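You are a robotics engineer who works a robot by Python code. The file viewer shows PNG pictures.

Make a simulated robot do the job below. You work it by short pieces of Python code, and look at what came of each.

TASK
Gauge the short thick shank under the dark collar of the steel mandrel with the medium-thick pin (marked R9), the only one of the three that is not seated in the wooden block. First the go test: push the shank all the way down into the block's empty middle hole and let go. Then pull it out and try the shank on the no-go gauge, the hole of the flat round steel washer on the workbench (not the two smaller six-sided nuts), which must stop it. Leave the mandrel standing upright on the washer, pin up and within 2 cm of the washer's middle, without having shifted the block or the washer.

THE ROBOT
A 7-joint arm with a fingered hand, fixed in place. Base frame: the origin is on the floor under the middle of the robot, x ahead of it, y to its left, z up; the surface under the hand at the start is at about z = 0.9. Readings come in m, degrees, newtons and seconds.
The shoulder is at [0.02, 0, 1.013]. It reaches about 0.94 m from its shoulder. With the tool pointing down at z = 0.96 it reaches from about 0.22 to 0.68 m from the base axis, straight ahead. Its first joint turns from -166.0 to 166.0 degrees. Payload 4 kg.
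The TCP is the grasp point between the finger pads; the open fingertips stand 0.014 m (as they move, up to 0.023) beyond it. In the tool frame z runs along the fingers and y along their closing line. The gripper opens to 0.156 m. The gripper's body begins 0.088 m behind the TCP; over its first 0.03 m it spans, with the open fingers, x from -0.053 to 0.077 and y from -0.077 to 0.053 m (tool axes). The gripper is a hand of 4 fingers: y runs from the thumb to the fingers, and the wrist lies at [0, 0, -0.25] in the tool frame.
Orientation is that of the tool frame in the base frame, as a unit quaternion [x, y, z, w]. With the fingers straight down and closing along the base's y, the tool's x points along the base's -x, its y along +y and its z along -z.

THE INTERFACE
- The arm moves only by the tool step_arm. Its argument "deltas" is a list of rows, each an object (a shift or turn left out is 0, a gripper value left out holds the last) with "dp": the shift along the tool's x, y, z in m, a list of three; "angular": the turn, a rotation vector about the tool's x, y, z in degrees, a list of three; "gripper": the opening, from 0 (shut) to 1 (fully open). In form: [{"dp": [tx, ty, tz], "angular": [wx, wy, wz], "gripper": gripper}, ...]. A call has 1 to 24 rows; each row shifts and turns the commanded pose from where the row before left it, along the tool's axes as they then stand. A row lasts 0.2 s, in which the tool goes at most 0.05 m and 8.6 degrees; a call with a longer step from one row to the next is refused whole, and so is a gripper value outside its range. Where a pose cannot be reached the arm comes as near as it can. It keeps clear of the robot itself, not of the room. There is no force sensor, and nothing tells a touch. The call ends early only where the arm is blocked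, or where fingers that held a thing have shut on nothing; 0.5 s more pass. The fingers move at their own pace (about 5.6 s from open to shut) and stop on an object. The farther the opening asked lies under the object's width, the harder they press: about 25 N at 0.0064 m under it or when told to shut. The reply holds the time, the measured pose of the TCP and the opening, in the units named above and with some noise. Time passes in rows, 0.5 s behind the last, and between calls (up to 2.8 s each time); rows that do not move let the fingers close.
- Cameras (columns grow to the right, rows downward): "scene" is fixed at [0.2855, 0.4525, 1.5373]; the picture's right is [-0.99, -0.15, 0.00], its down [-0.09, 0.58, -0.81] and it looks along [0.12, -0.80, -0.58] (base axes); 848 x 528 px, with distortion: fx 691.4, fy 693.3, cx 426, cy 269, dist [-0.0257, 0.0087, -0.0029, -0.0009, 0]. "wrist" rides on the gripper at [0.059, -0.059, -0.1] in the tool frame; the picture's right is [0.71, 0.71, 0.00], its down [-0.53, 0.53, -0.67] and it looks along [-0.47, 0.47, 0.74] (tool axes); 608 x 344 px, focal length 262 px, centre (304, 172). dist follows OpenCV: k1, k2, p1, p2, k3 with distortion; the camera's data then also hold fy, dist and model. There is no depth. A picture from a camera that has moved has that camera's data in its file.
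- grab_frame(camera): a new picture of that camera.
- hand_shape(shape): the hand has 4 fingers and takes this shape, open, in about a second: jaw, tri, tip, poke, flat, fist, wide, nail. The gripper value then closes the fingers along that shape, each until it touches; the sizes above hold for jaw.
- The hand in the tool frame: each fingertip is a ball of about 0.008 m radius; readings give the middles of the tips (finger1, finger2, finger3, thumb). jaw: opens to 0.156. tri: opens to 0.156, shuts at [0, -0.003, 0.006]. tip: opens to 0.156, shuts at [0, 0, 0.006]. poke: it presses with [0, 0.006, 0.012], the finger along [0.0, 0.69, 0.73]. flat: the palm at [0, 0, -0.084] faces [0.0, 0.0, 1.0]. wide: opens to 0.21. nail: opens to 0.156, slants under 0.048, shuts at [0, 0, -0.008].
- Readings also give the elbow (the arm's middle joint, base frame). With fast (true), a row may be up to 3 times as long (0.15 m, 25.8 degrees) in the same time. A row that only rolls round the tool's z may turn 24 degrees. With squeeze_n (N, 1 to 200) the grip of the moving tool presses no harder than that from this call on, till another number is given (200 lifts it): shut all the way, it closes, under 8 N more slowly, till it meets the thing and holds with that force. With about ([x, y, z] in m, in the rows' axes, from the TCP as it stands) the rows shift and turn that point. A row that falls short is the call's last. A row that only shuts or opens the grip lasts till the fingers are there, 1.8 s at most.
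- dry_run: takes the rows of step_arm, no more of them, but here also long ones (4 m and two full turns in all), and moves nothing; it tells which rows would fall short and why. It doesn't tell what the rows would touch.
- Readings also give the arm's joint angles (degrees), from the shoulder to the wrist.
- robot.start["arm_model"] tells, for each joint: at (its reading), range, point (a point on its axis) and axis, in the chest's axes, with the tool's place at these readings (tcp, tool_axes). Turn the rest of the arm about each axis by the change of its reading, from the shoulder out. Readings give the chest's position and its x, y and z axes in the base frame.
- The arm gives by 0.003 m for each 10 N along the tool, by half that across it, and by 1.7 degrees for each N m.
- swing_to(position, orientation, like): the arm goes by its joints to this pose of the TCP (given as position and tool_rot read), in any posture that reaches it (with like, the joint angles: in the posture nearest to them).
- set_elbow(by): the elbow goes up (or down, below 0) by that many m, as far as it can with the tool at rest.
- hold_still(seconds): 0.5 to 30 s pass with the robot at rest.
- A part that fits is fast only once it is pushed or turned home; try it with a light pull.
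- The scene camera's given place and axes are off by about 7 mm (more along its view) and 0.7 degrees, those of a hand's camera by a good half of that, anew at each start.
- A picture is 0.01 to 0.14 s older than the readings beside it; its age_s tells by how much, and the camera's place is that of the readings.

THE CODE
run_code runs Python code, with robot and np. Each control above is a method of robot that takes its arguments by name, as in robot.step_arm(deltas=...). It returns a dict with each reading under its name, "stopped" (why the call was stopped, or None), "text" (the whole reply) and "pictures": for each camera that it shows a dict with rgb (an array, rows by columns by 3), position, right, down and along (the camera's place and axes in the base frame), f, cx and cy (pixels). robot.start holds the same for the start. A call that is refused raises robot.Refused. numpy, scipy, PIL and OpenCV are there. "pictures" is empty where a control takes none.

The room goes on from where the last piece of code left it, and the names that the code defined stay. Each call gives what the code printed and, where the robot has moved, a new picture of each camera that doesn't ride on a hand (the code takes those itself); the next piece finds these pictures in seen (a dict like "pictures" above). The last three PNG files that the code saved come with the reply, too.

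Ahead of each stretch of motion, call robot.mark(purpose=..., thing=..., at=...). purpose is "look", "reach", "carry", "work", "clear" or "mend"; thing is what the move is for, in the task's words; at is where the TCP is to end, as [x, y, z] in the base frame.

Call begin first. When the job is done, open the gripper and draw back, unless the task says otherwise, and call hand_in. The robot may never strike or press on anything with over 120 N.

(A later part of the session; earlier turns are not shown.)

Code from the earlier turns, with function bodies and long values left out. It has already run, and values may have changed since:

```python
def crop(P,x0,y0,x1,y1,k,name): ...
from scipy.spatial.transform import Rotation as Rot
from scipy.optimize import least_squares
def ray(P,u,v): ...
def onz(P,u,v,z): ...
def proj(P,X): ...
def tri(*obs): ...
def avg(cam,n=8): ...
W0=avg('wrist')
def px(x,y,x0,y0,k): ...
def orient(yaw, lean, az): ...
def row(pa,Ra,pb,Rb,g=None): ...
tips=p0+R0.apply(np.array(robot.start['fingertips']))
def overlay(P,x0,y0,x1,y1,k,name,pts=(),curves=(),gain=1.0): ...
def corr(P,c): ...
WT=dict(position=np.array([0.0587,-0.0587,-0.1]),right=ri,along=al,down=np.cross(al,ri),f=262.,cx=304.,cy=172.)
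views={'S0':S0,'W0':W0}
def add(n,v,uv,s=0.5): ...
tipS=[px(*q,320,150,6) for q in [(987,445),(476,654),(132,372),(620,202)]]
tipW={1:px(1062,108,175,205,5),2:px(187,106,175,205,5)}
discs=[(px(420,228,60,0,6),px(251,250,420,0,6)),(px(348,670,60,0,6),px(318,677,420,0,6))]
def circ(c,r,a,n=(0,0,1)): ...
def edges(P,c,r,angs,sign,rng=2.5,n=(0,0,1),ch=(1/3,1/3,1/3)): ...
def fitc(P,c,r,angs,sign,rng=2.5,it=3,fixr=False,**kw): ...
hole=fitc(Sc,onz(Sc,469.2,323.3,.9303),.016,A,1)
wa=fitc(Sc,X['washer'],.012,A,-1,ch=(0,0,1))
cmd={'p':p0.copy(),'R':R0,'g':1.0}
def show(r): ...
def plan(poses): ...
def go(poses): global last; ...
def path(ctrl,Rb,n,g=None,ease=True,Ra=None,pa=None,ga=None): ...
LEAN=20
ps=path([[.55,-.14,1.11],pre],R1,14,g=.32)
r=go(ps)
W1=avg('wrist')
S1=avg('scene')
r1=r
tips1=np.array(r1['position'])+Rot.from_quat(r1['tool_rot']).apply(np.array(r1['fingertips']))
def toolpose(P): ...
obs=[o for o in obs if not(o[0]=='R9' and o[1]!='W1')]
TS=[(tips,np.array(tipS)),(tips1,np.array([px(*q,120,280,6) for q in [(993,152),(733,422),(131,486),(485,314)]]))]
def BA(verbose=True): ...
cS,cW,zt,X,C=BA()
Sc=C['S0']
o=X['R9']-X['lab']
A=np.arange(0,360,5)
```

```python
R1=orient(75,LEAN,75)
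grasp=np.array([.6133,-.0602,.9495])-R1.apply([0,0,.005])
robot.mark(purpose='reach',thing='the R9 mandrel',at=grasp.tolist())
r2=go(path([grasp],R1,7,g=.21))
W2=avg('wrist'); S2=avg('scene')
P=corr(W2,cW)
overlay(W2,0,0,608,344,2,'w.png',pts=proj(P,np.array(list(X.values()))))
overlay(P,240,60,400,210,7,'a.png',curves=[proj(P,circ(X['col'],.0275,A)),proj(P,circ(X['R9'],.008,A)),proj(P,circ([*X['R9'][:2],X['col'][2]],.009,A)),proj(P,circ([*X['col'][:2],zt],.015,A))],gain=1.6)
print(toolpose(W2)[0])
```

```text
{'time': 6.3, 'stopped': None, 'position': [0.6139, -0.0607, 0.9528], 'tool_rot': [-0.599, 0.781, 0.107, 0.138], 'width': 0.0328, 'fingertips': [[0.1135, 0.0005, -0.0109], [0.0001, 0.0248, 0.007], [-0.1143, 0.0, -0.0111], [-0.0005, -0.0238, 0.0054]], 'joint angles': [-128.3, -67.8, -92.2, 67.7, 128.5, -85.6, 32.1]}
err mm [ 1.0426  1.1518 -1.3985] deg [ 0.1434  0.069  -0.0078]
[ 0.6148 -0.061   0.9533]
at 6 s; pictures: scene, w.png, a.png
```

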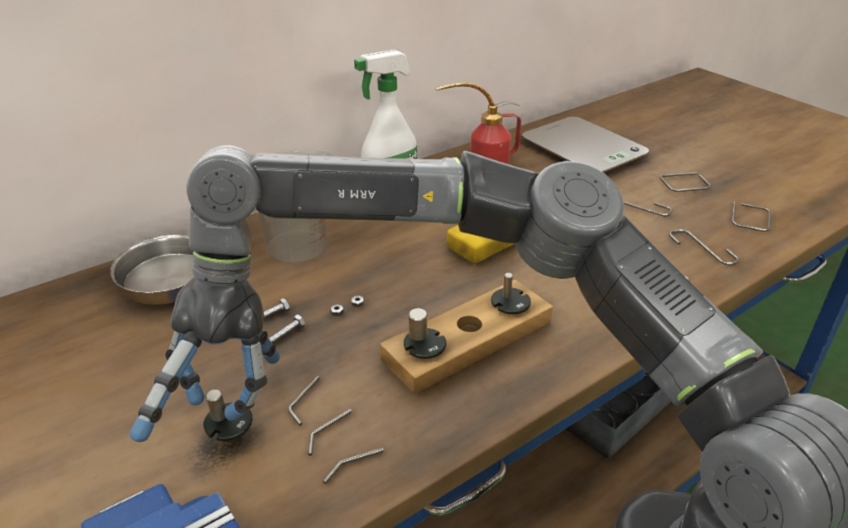

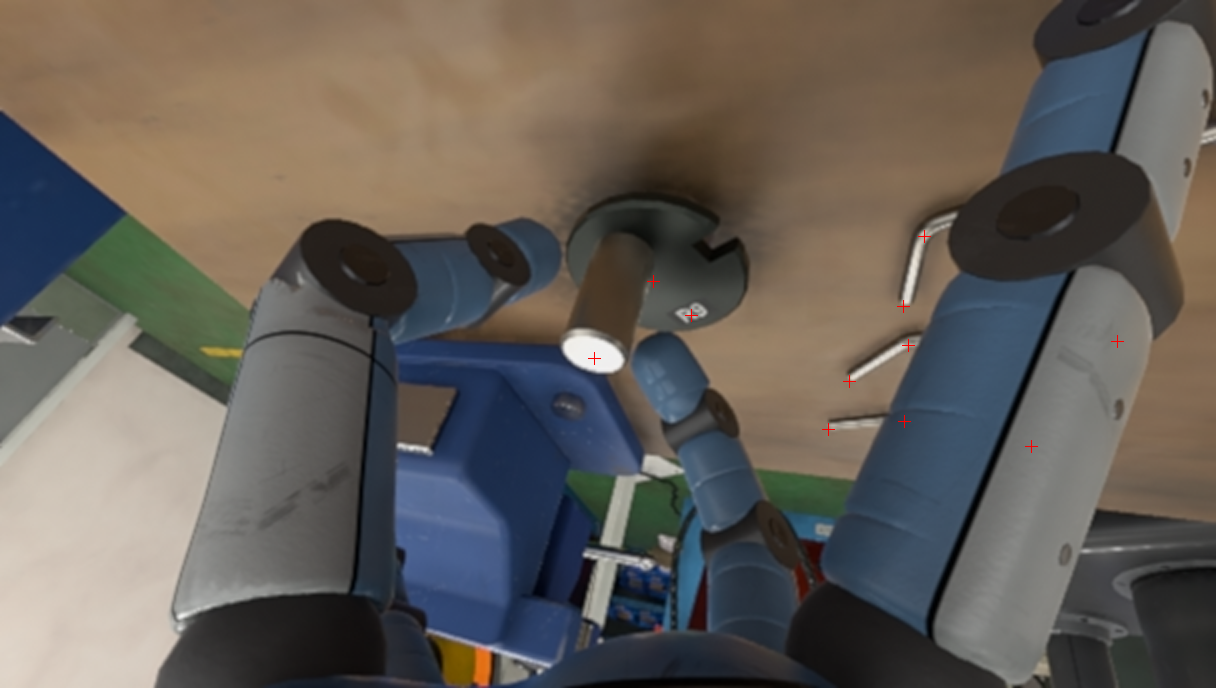

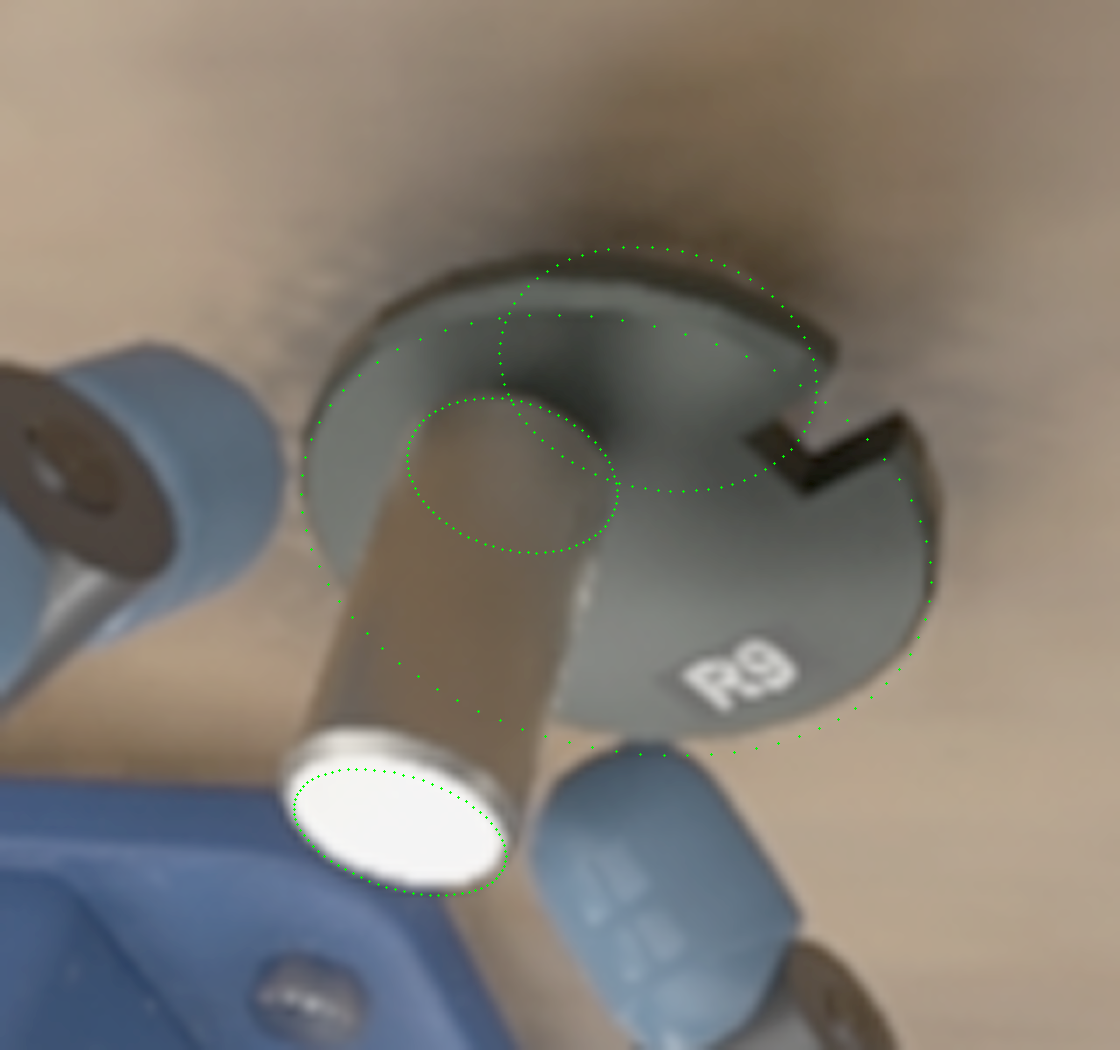

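```python
views['W2']=W2
def cdist(P,E,c,r,n=(0,0,1)):
    q=proj(P,circ(c,r,np.arange(0,361,2),n)); a=q[:-1]; t=q[1:]-a; m=a+t/2
    i=((E[:,None]-m[None])**2).sum(2).argmin(1)
    t=t[i]/np.linalg.norm(t[i],axis=1)[:,None]; d=E-a[i]
    return d[:,0]*t[:,1]-d[:,1]*t[:,0]
def medges(P,col,top,az,Rc=.028,th=.004,n=(0,0,1),rng=4,mask=None):
    n=np.array(n,float)
    v=P['position']-col; a0=np.degrees(np.arctan2(v[1],v[0]))
    A=np.arange(0,360,4.); d=np.abs((A-a0+180)%360-180)
    ok=np.abs(np.abs((A-az+180)%360-180)-90)>14
    # not hidden by the pin
    q=circ(col,Rc,A,n); base=top-n*((top-col)@n)
    ax=proj(P,np.linspace(base,top,20)); rp=.0115*P['f']/((top-P['position'])@P['along'])
    vis=np.sqrt(((proj(P,q)[:,None]-ax[None])**2).sum(2)).min(1)>rp
    if mask is not None: vis&=mask(proj(P,q))
    Ef=edges(P,col,Rc,A[ok&vis&(d>90)],1,rng,n,ch=(1,0,0)); En=edges(P,col-n*th,Rc,A[ok&vis&(d<72)],1,rng,n,ch=(1,0,0))
    Et=edges(P,col,Rc,A[ok&vis&(d<55)],-1,min(rng,2.5),n,ch=(0,0,1))
    Ep=edges(P,top,.008,A[d>75][::2],-1,rng,n)
    return Ef,En,Et,Ep
P2=corr(W2,cW)
sh=onz(P2,*(proj(P2,X['col'])[0]+[0,-3.3]),X['col'][2])
ME={'W2':medges(P2,sh,X['R9'],-15),'W1':medges(C['W1'],X['col'],X['R9'],-15,rng=3),'S0':medges(Sc,X['col'],X['R9'],-15,rng=2),'W0':medges(C['W0'],X['col'],X['R9'],-15,rng=2)}
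print({k:[len(e) for e in v] for k,v in ME.items()})
overlay(P2,240,60,400,210,7,'a.png',curves=[e for e in ME['W2'] if len(e)],gain=1.6)
overlay(P2,400,95,490,225,8,'b.png')
```

```text
{'W2': [26, 29, 19, 27], 'W1': [28, 29, 20, 27], 'S0': [25, 29, 22, 26], 'W0': [23, 26, 17, 7]}
at 6 s; pictures: a.png, b.png
```

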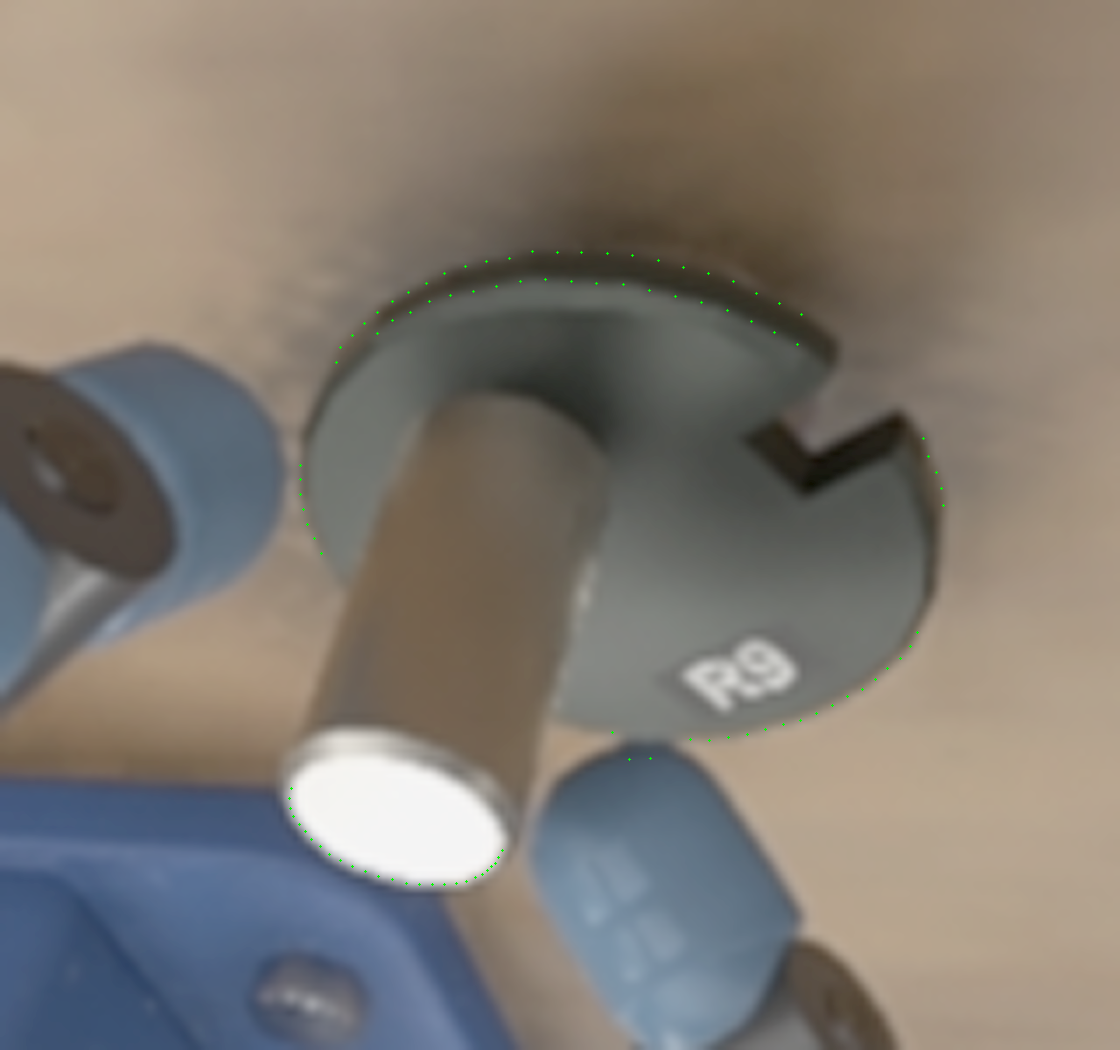

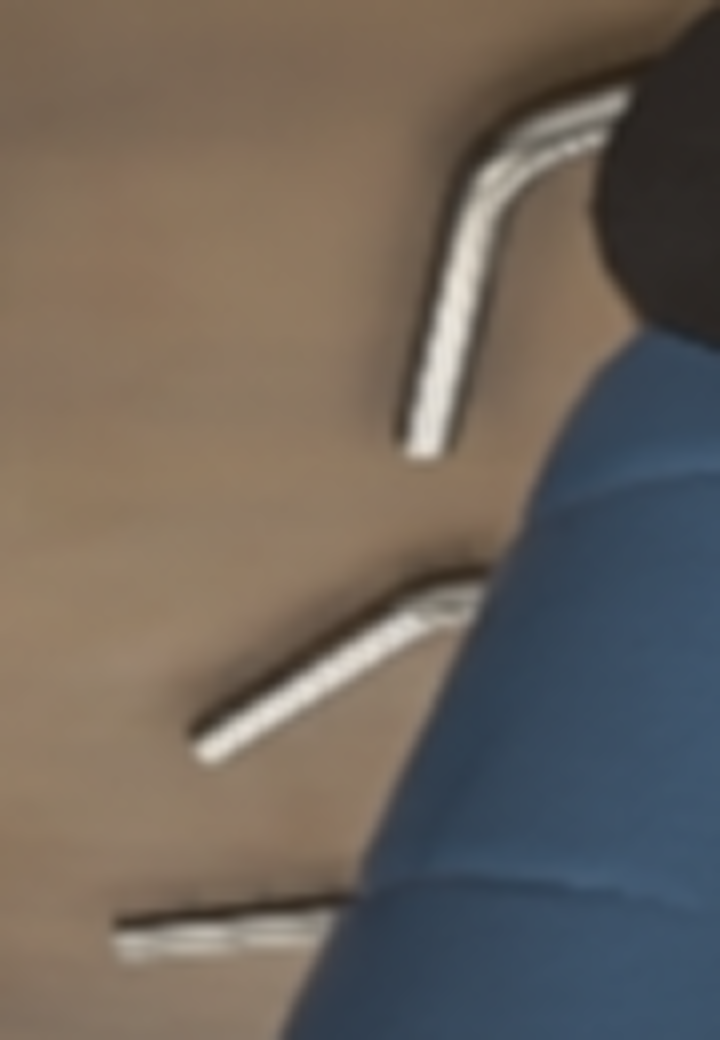

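```python
for n,b in [('w1m',(498,178)),('w1b',(424,452)),('w2m',(425,610)),('w2b',(200,750)),('w3b',(115,938))]:
    add(n,'W2',px(*b,400,95,8),.8)
add('R9','W2',px(397,820,240,60,7),.5); add('lab','W2',px(740,675,240,60,7),.6)
obs=[(o[0],o[1],o[2],o[3],5.) if o[0]=='col' else o for o in obs]
HE={'S0':hole[2]}; WE={'S0':wa[2]}
def BA(verbose=True):
    names=sorted({o[0] for o in obs}); wv=[v for v in views if v[0]=='W']
    X0=[X[n] if n in X else tri(*[(corr(views[o[1]],cS if o[1][0]=='S' else cW),o[2],o[3]) for o in obs if o[0]==n])[0] for n in names]
    x0=np.r_[cS,cW,zt,[.0816,.011,-.0196,.071,.009,-.047],[.028,.004,.008,.342,-.2685,.0168,.012],np.zeros(6*len(wv)),np.ravel(X0)]
    k0=26;k=k0+6*len(wv)
    def cams(x):
        C={v:corr(P,x[:6]) for v,P in views.items() if v[0]=='S'}
        for i,v in enumerate(wv): C[v]=corr(views[v],x[6:12]+x[k0+6*i:k0+6+6*i])
        return C
    def f(x):
        C=cams(x); X=dict(zip(names,x[k:].reshape(-1,3)))
        r=[(proj(C[v],X[n])[0]-[u,w])/s for n,v,u,w,s in obs]
        r+=[x[:3]/[.004,.004,.007],x[3:6]/np.radians(.5),x[6:9]/[.0025,.0025,.004],x[9:12]/np.radians(.35)]
        for i in range(len(wv)): r+=[x[k0+6*i:k0+3+6*i]/.0004,x[k0+3+6*i:k0+6+6*i]/np.radians(.06)]
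        for t,u in TS: r.append(((proj(C['S0'],t)-u)/1.5).ravel())
        T=corr(WT,x[6:12])
        r.append((proj(T,[0,.086,.0057])[0]-tipW[1])/2);r.append((proj(T,[-.086,0,.0057])[0]-tipW[2])/2)
        for j,(a,b) in enumerate(discs):
            q=x[13+3*j:16+3*j]
            r.append((proj(T,[q[1],-q[0],q[2]])[0]-a)/.7); r.append((proj(T,[q[0],-q[1],q[2]])[0]-b)/.7); r.append([(q[1]-.01)/.002])
        r.append([(X[n][2]-x[12]-.002)/.0005 for n in names if n[0]=='w' and n!='washer'])
        r.append([(X['washer'][2]-x[12]-.002)/.001,(X['c1'][2]-X['c2'][2])/.0005,(X['n1'][2]-X['n2'][2])/.0003,(X['col'][2]-X['lab'][2])/.0003])
        for v,(Ef,En,Et,Ep) in ME.items():
            for E,c,rr in((Ef,X['col'],x[19]),(Et,X['col'],x[19]),(En,X['col']-[0,0,x[20]],x[19]),(Ep,X['R9'],x[21])):
                if len(E): r.append(cdist(C[v],E,c,rr)/.6)
        for v,E in HE.items(): r.append(cdist(C[v],E,[x[22],x[23],(X['c1'][2]+X['c2'][2])/2],x[24])/.5)
        for v,E in WE.items(): r.append(cdist(C[v],E,X['washer'],x[25])/.8)
        return np.concatenate(r)
    s=least_squares(f,x0,x_scale=.001,loss='soft_l1',f_scale=1.5,max_nfev=25); x=s.x
    sd=np.sqrt(np.diag(np.linalg.inv(s.jac.T@s.jac)))
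    Xn=dict(zip(names,x[k:].reshape(-1,3)))
    if verbose:
        print('cost',s.cost,len(s.fun)-len(x)); print('S',x[:3],np.degrees(x[3:6]),'W',x[6:9],np.degrees(x[9:12]),'sdW',sd[6:9],np.degrees(sd[9:12]),'table',x[12],sd[12],'geo',x[19:26],sd[19:26]); print(x[k0:k].reshape(-1,6))
        for i,n in enumerate(names):
            if n[0]!='w' or n=='washer': print(n,Xn[n],sd[k+3*i:k+3*i+3])
        for i,o in enumerate(obs):
            e=s.fun[2*i:2*i+2]
            if np.abs(e).max()>2: print('big',o,e)
    return x[:6],x[6:12],x[12],Xn,cams(x),x[19:26]
cS,cW,zt,X,C,geo=BA(); Sc=C['S0']
o=X['R9']-X['col']; print(o,np.degrees(np.arctan2(o[1],o[0])))
def truepose(P):
    T=corr(WT,cW); R=Rot.from_matrix(np.c_[P['right'],P['down'],P['along']]@np.c_[T['right'],T['down'],T['along']].T)
    return P['position']-R.apply(T['position']),R
p,R=truepose(C['W2']); print('tool',p,cmd['p'])
m=p+R.apply([0,0,.006]); d=X['R9']-m; print('pin - pinch',d,'along u',d[:2]@[np.cos(np.radians(75)),np.sin(np.radians(75))],'along y',d@R.apply([0,1,0]))
```

```text
cost 110.64413873894478 551
S [-0.0044  0.0021  0.0046] [ 0.0884 -0.2871 -0.1962] W [ 0.0018  0.0002 -0.0072] [ 0.3773  0.3593 -0.214 ] sdW [0.0003 0.0009 0.001 ] [0.1245 0.1298 0.1032] table 0.901048912472575 0.001010370731568925 geo [ 0.0277  0.0036  0.0079  0.342  -0.269   0.017   0.0118] [0.0001 0.0001 0.0001 0.0008 0.0012 0.0001 0.0002]
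[[-0.0001  0.0001 -0.0002 -0.0005 -0.0004 -0.0002]
 [ 0.0001 -0.0003 -0.0006  0.0007 -0.0002  0.0002]
 [ 0.0001  0.0003  0.0012 -0.0001  0.0005 -0.0002]]
R12 [ 0.4051 -0.2255  0.9721] [0.0006 0.0008 0.001 ]
R9 [ 0.6136 -0.0603  0.9616] [0.0005 0.0007 0.0009]
b1 [ 0.649  -0.254   0.9078] [0.0013 0.0014 0.0017]
b2 [ 0.6097 -0.2155  0.9076] [0.0011 0.0013 0.0016]
c1 [ 0.454  -0.2103  0.9279] [0.0007 0.0009 0.0011]
c2 [ 0.3978 -0.1542  0.9281] [0.0007 0.0008 0.0011]
col [ 0.6021 -0.0573  0.9242] [0.0005 0.0006 0.0009]
lab [ 0.5842 -0.0526  0.9253] [0.0006 0.0007 0.001 ]
n1 [ 0.512  -0.3247  0.907 ] [0.0007 0.0011 0.0013]
n2 [ 0.5369 -0.2998  0.907 ] [0.0008 0.0011 0.0012]
washer [ 0.6861 -0.2995  0.9026] [0.0011 0.0015 0.0013]
[ 0.0116 -0.003   0.0374] -14.630447149257355
tool [ 0.6143 -0.06    0.9528] [ 0.6129 -0.0619  0.9542]
pin - pinch [-0.0012 -0.0024  0.0144] along u -0.0025928023907031204 along y 0.0005034531358941463
at 6 s; pictures: none, as the robot has not moved
```

```python
import inspect
obs=[(('lab2',)+o[1:]) if o[0]=='lab' else o for o in obs]+[(o[0],o[1],o[2],o[3],8.) for o in obs if o[0]=='lab']
cS,cW,zt,X,C,geo=BA(); Sc=C['S0']
p,R=truepose(C['W2']); print('tool',p,cmd['p'])
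u1=np.array([np.cos(np.radians(75)),np.sin(np.radians(75)),0])
m=p+R.apply([0,0,.006]); d=X['R9']-m; print('pin - pinch',d,'along u',d@u1,'along y',d@R.apply([0,1,0]))
tp=p+R.apply(np.array(r2['fingertips']))[[1,3]]
for P,b,n in ((corr(S2,cS),(170,370,265,450,12),'a.png'),(C['W2'],(220,80,380,230,7),'b.png')):
    overlay(P,*b,n,curves=[proj(P,circ(t,.008,A,t-P['position'])) for t in tp]+[proj(P,np.linspace(*tp,20)),proj(P,np.linspace(X['R9'],X['R9']-[0,0,.036],19))],gain=1.5)
```

```text
cost 105.31345032894782 556
S [-0.0044  0.002   0.0045] [ 0.0849 -0.2827 -0.2062] W [ 0.0018  0.0002 -0.0072] [ 0.3744  0.363  -0.2093] sdW [0.0003 0.0009 0.001 ] [0.1242 0.1298 0.1031] table 0.9010424301610146 0.0010095828192371846 geo [ 0.0278  0.0035  0.0079  0.342  -0.269   0.017   0.0118] [0.0001 0.0001 0.0001 0.0008 0.0012 0.0001 0.0002]
[[-0.0001  0.0001 -0.0002 -0.0005 -0.0004 -0.0002]
 [ 0.0001 -0.0003 -0.0006  0.0007 -0.0002  0.0002]
 [ 0.0001  0.0003  0.0012 -0.0001  0.0005 -0.0001]]
R12 [ 0.4051 -0.2255  0.9721] [0.0006 0.0008 0.001 ]
R9 [ 0.6136 -0.0603  0.9616] [0.0005 0.0007 0.0008]
b1 [ 0.649  -0.254   0.9078] [0.0013 0.0014 0.0017]
b2 [ 0.6097 -0.2155  0.9076] [0.0011 0.0013 0.0016]
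c1 [ 0.454  -0.2103  0.9279] [0.0007 0.0009 0.0011]
c2 [ 0.3978 -0.1542  0.9281] [0.0007 0.0008 0.0011]
col [ 0.6021 -0.0573  0.9241] [0.0005 0.0006 0.0009]
lab [ 0.5839 -0.0518  0.9241] [0.004  0.0048 0.001 ]
lab2 [ 0.5843 -0.0528  0.9259] [0.0006 0.0007 0.001 ]
n1 [ 0.512  -0.3247  0.907 ] [0.0007 0.0011 0.0013]
n2 [ 0.5368 -0.2998  0.907 ] [0.0008 0.0011 0.0012]
washer [ 0.686  -0.2995  0.9025] [0.0011 0.0015 0.0013]
tool [ 0.6143 -0.06    0.9528] [ 0.6129 -0.0619  0.9542]
pin - pinch [-0.0012 -0.0024  0.0144] along u -0.002579590574655117 along y 0.0005099431910707551
at 6 s; pictures: a.png, b.png
```

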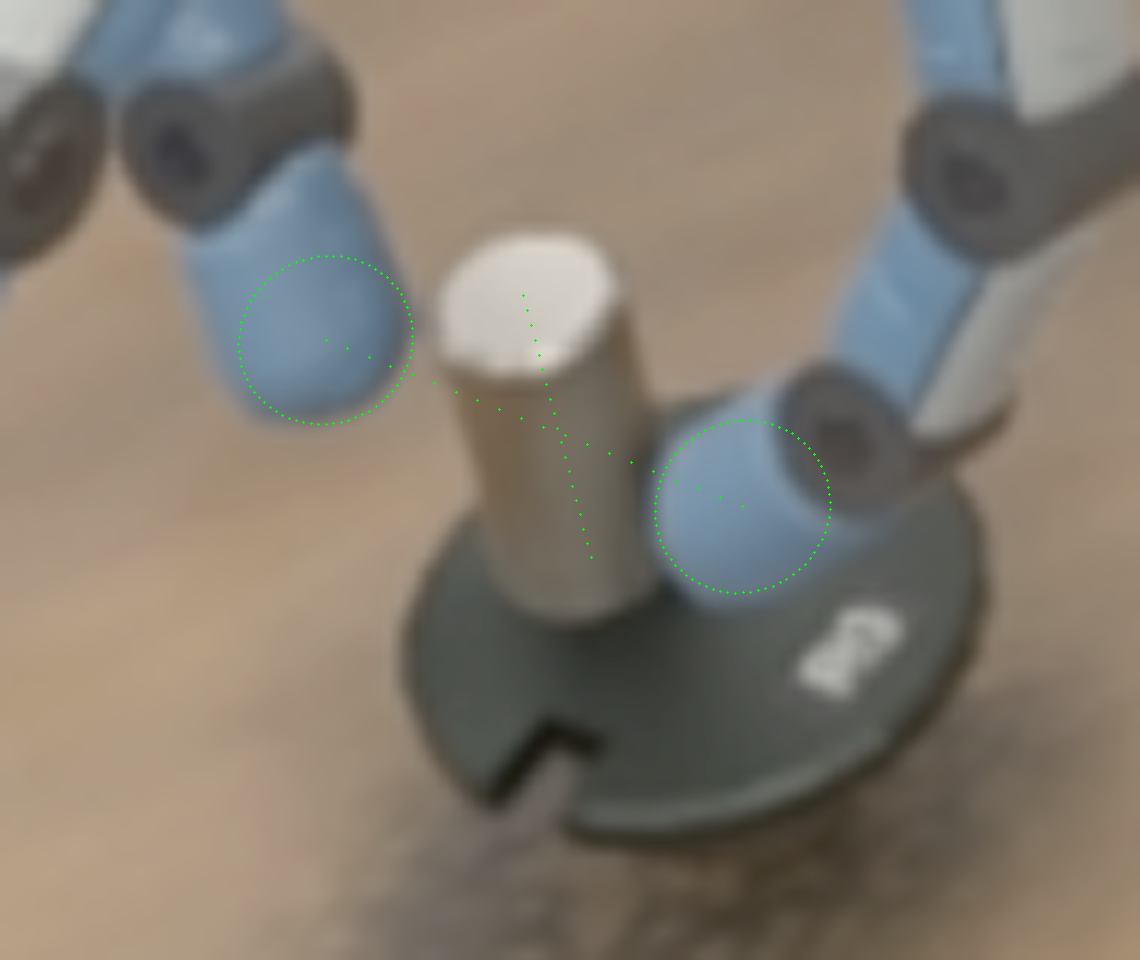

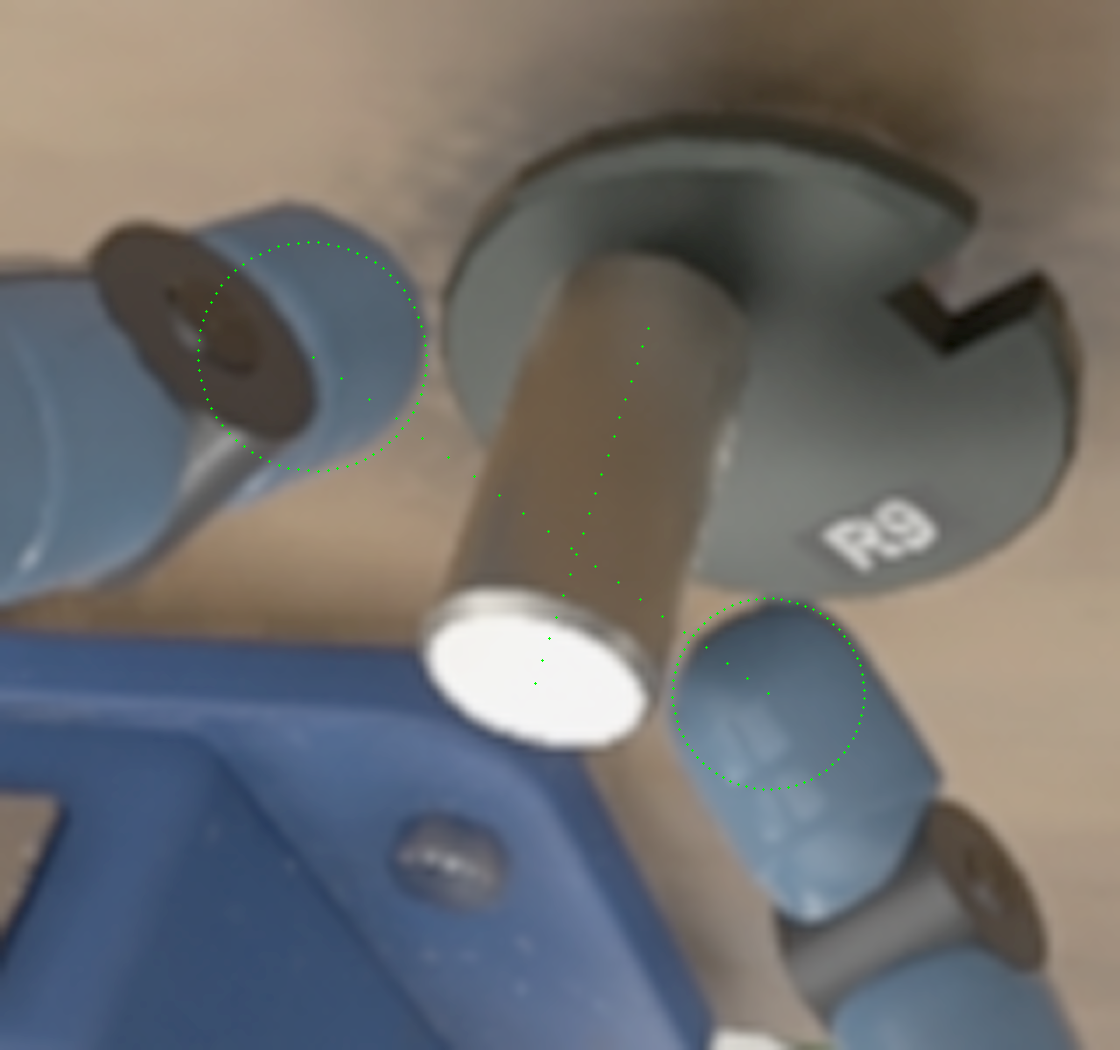

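```python
g2=cmd['p']-.0023*u1+.0005*R1.apply([0,1,0])+[0,0,.0015]
robot.mark(purpose='reach',thing='the R9 mandrel',at=g2.tolist())
r3=go([(g2,R1,.17),(g2,R1,0.)])
W3=avg('wrist'); S3=avg('scene')
print(toolpose(W3)[0])
def mcurves(P,col,top,n=(0,0,1)):
    n=np.array(n,float); base=top-n*((top-col)@n-.0014)
    return [proj(P,circ(col,.0278,A,n)),proj(P,circ(top,.0079,A,n)),proj(P,circ(base,.009,A,n)),proj(P,circ(col-n*.0231,.016,A,n))]
for P,b,n in ((corr(S3,cS),(170,370,265,450,12),'a.png'),(corr(W3,cW),(220,80,380,230,7),'b.png')):
    overlay(P,*b,n,curves=mcurves(P,X['col'],X['R9']),gain=1.5)
```

```text
{'time': 8.2, 'stopped': None, 'position': [0.6124, -0.0634, 0.955], 'tool_rot': [-0.598, 0.782, 0.107, 0.138], 'width': 0.0145, 'fingertips': [[0.1028, 0.0005, -0.0006], [0.0011, 0.0129, 0.0052], [-0.1029, -0.0004, -0.0022], [-0.0006, -0.0134, 0.0049]], 'joint angles': [-127.8, -67.7, -92.0, 67.8, 128.6, -85.9, 31.9]}
err mm [ 0.6209  0.5441 -0.6985] deg [ 0.1471  0.0969 -0.166 ]
[ 0.612  -0.0644  0.9557]
at 8 s; pictures: scene, a.png, b.png
```

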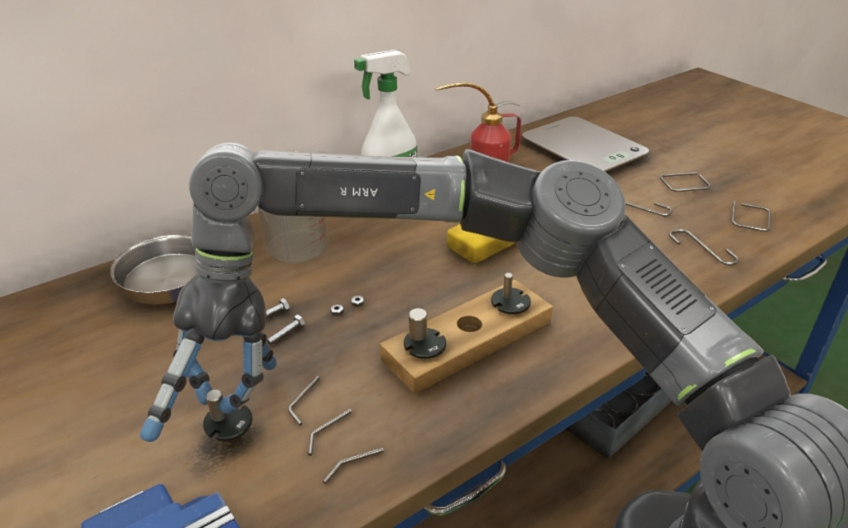

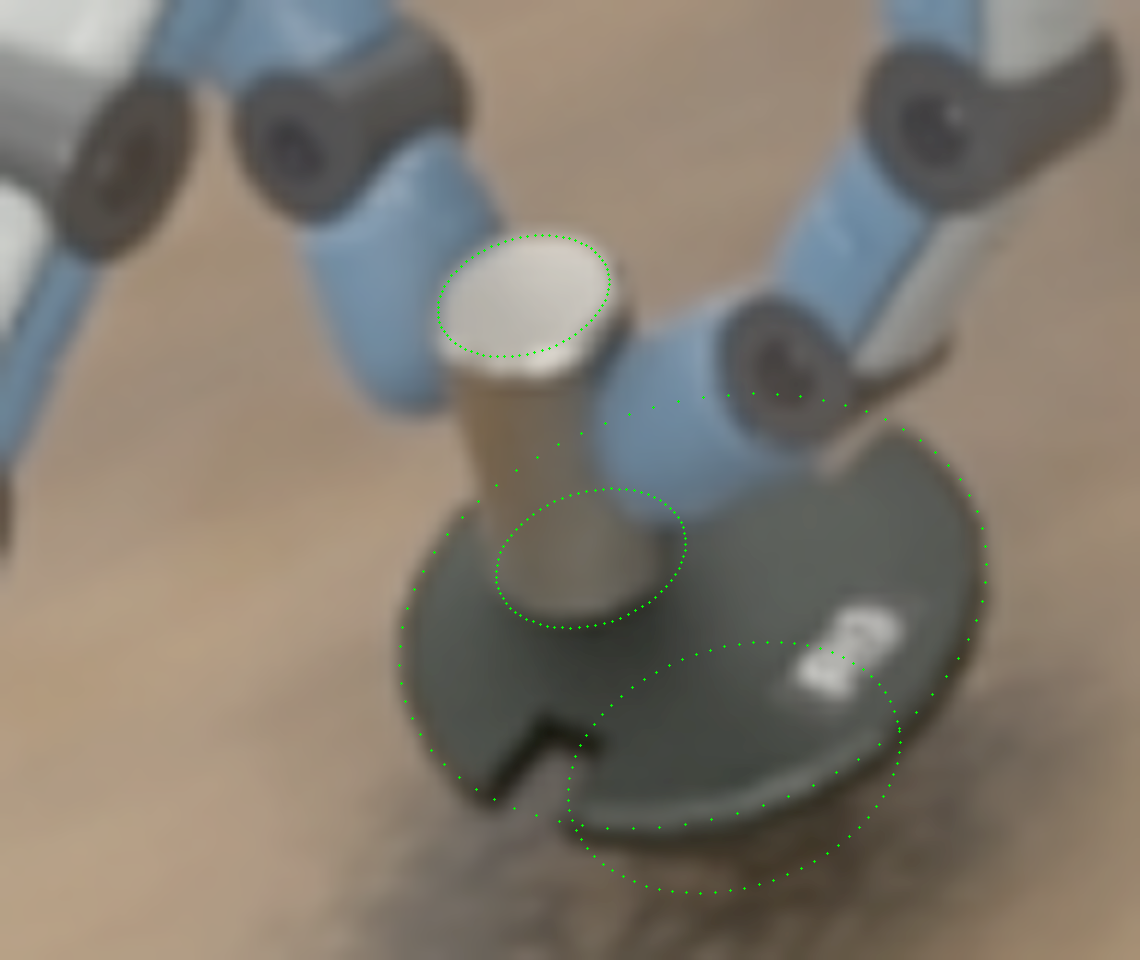

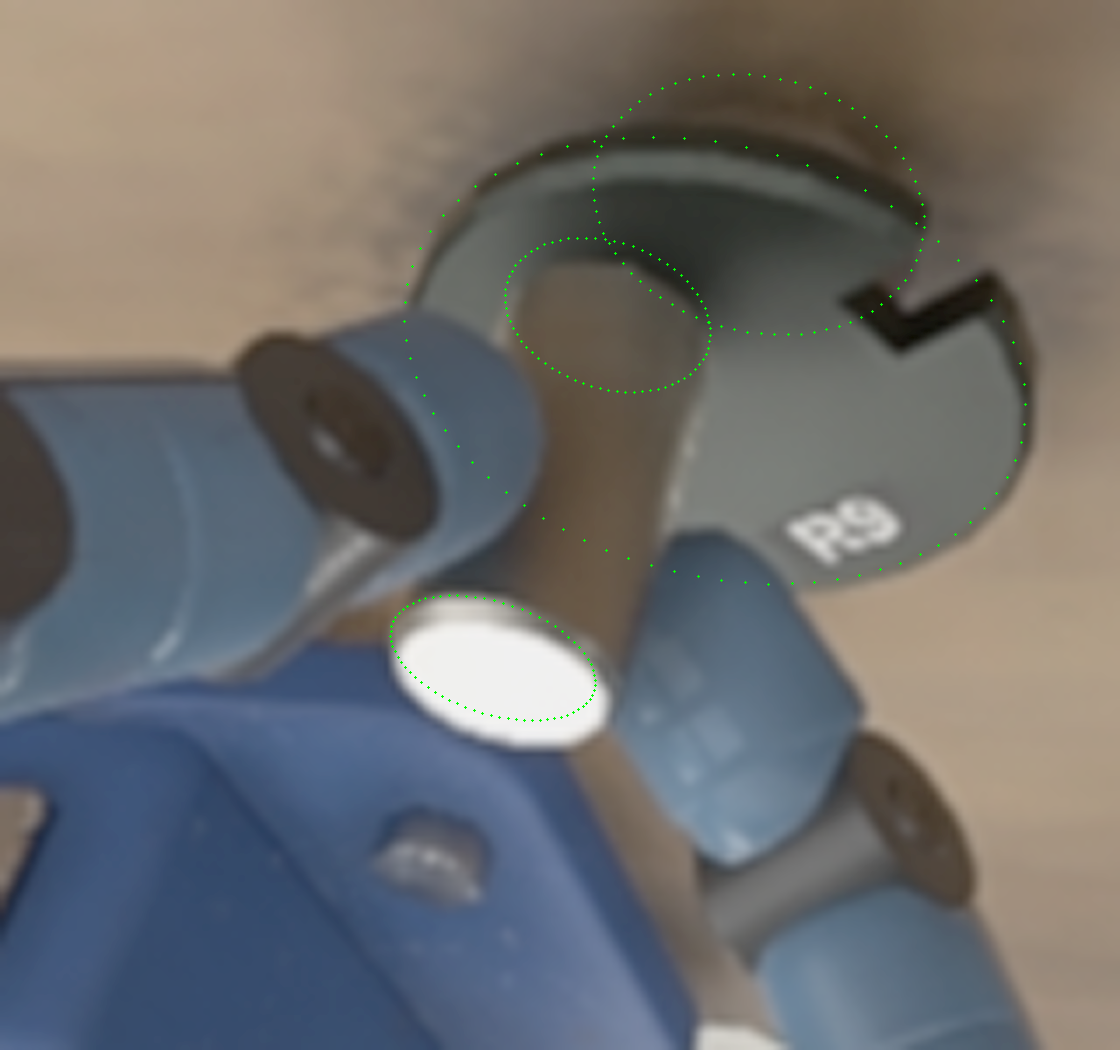

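```python
robot.mark(purpose='carry',thing='the R9 mandrel',at=[.334,-.278,.99])
r4=go(path([g2+[0,0,.04]],R1,5))
W4=avg('wrist'); S4=avg('scene')
print(toolpose(W4)[0])
dz=np.array([0,0,.04])
P=corr(S4,cS); overlay(P,160,340,260,440,10,'a.png',curves=mcurves(P,X['col']+dz,X['R9']+dz),gain=1.5)
overlay(W4,220,80,380,230,7,'b.png',gain=1.5)
```

```text
{'time': 9.6, 'stopped': None, 'position': [0.613, -0.0622, 0.9948], 'tool_rot': [-0.598, 0.782, 0.107, 0.139], 'width': 0.0145, 'fingertips': [[0.0906, 0.0, 0.0037], [0.0011, 0.0129, 0.0052], [-0.09, -0.0005, 0.0042], [-0.0006, -0.0134, 0.0049]], 'joint angles': [-129.7, -65.3, -90.2, 63.1, 129.7, -90.4, 31.7]}
err mm [ 1.2209  1.7441 -0.8985] deg [ 0.2158  0.0073 -0.1781]
[ 0.6136 -0.0633  0.9959]
at 10 s; pictures: scene, a.png, b.png
```

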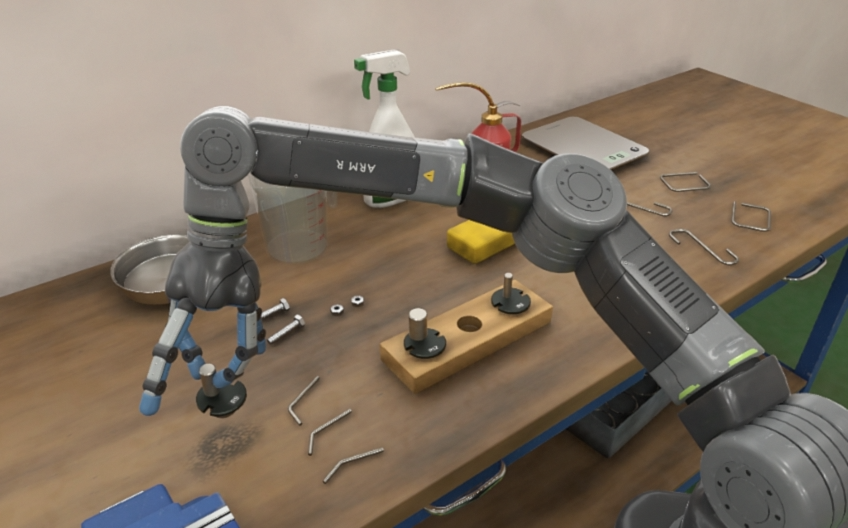

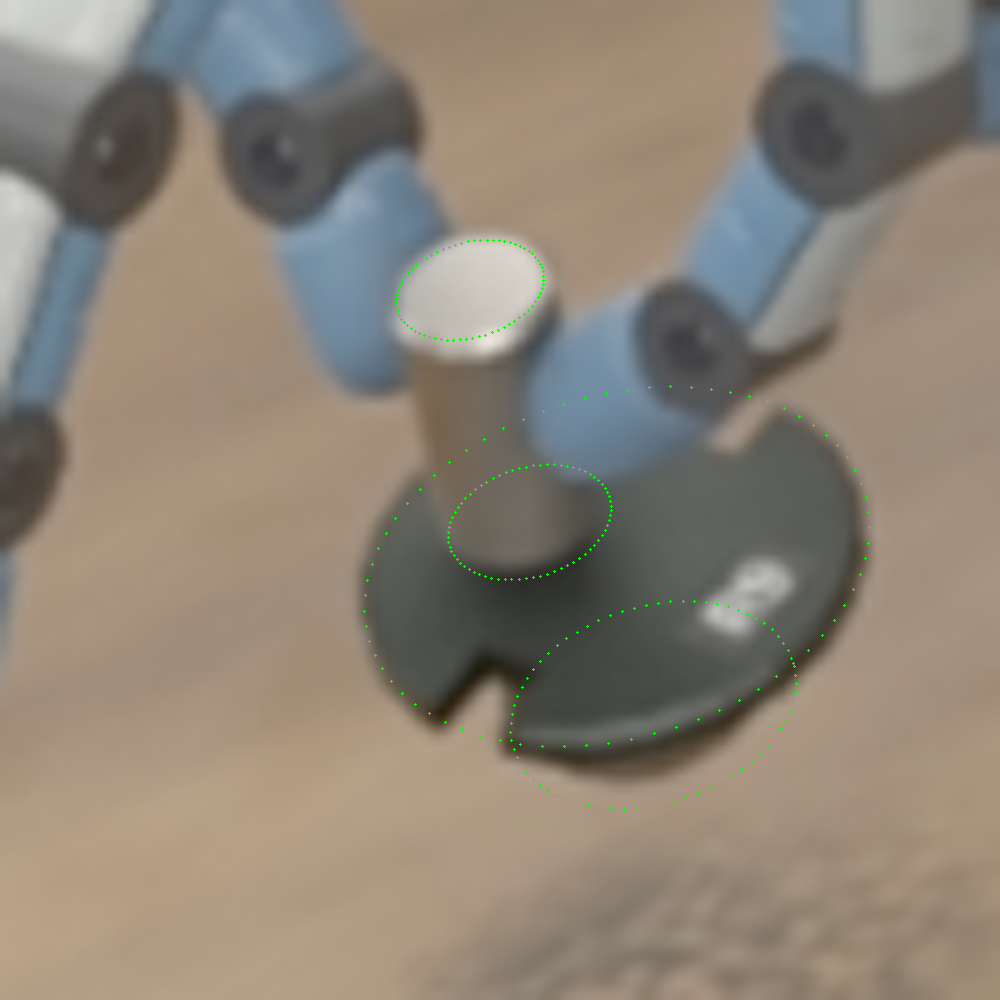

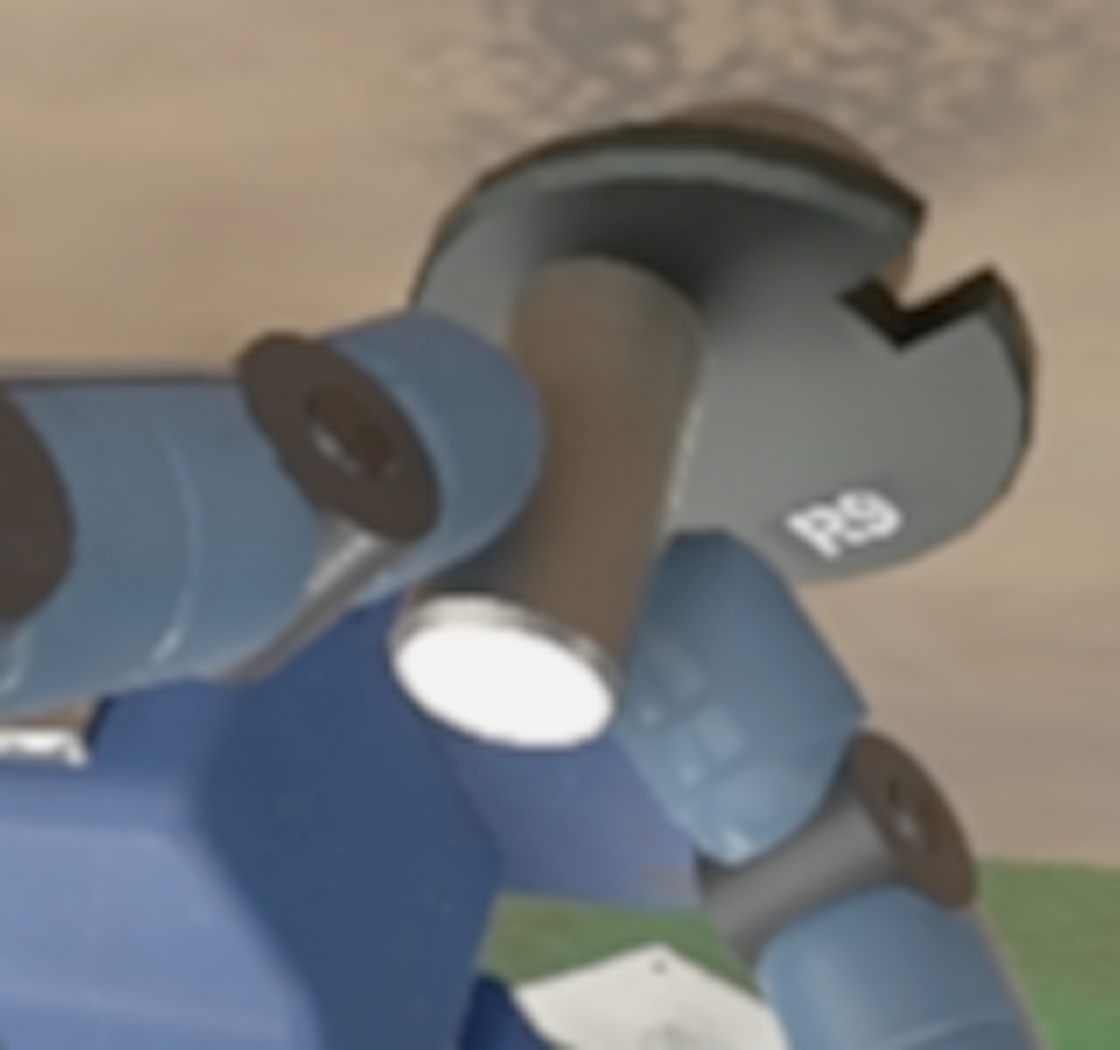

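```python
W4b=avg('wrist'); S4b=avg('scene')
overlay(W4b,0,0,608,344,2,'w.png')
overlay(S4b,190,380,255,430,16,'a.png',gain=1.3)
overlay(W4b,290,80,375,145,13,'b.png',gain=1.3)
```

```text
at 10 s; pictures: w.png, a.png, b.png
```

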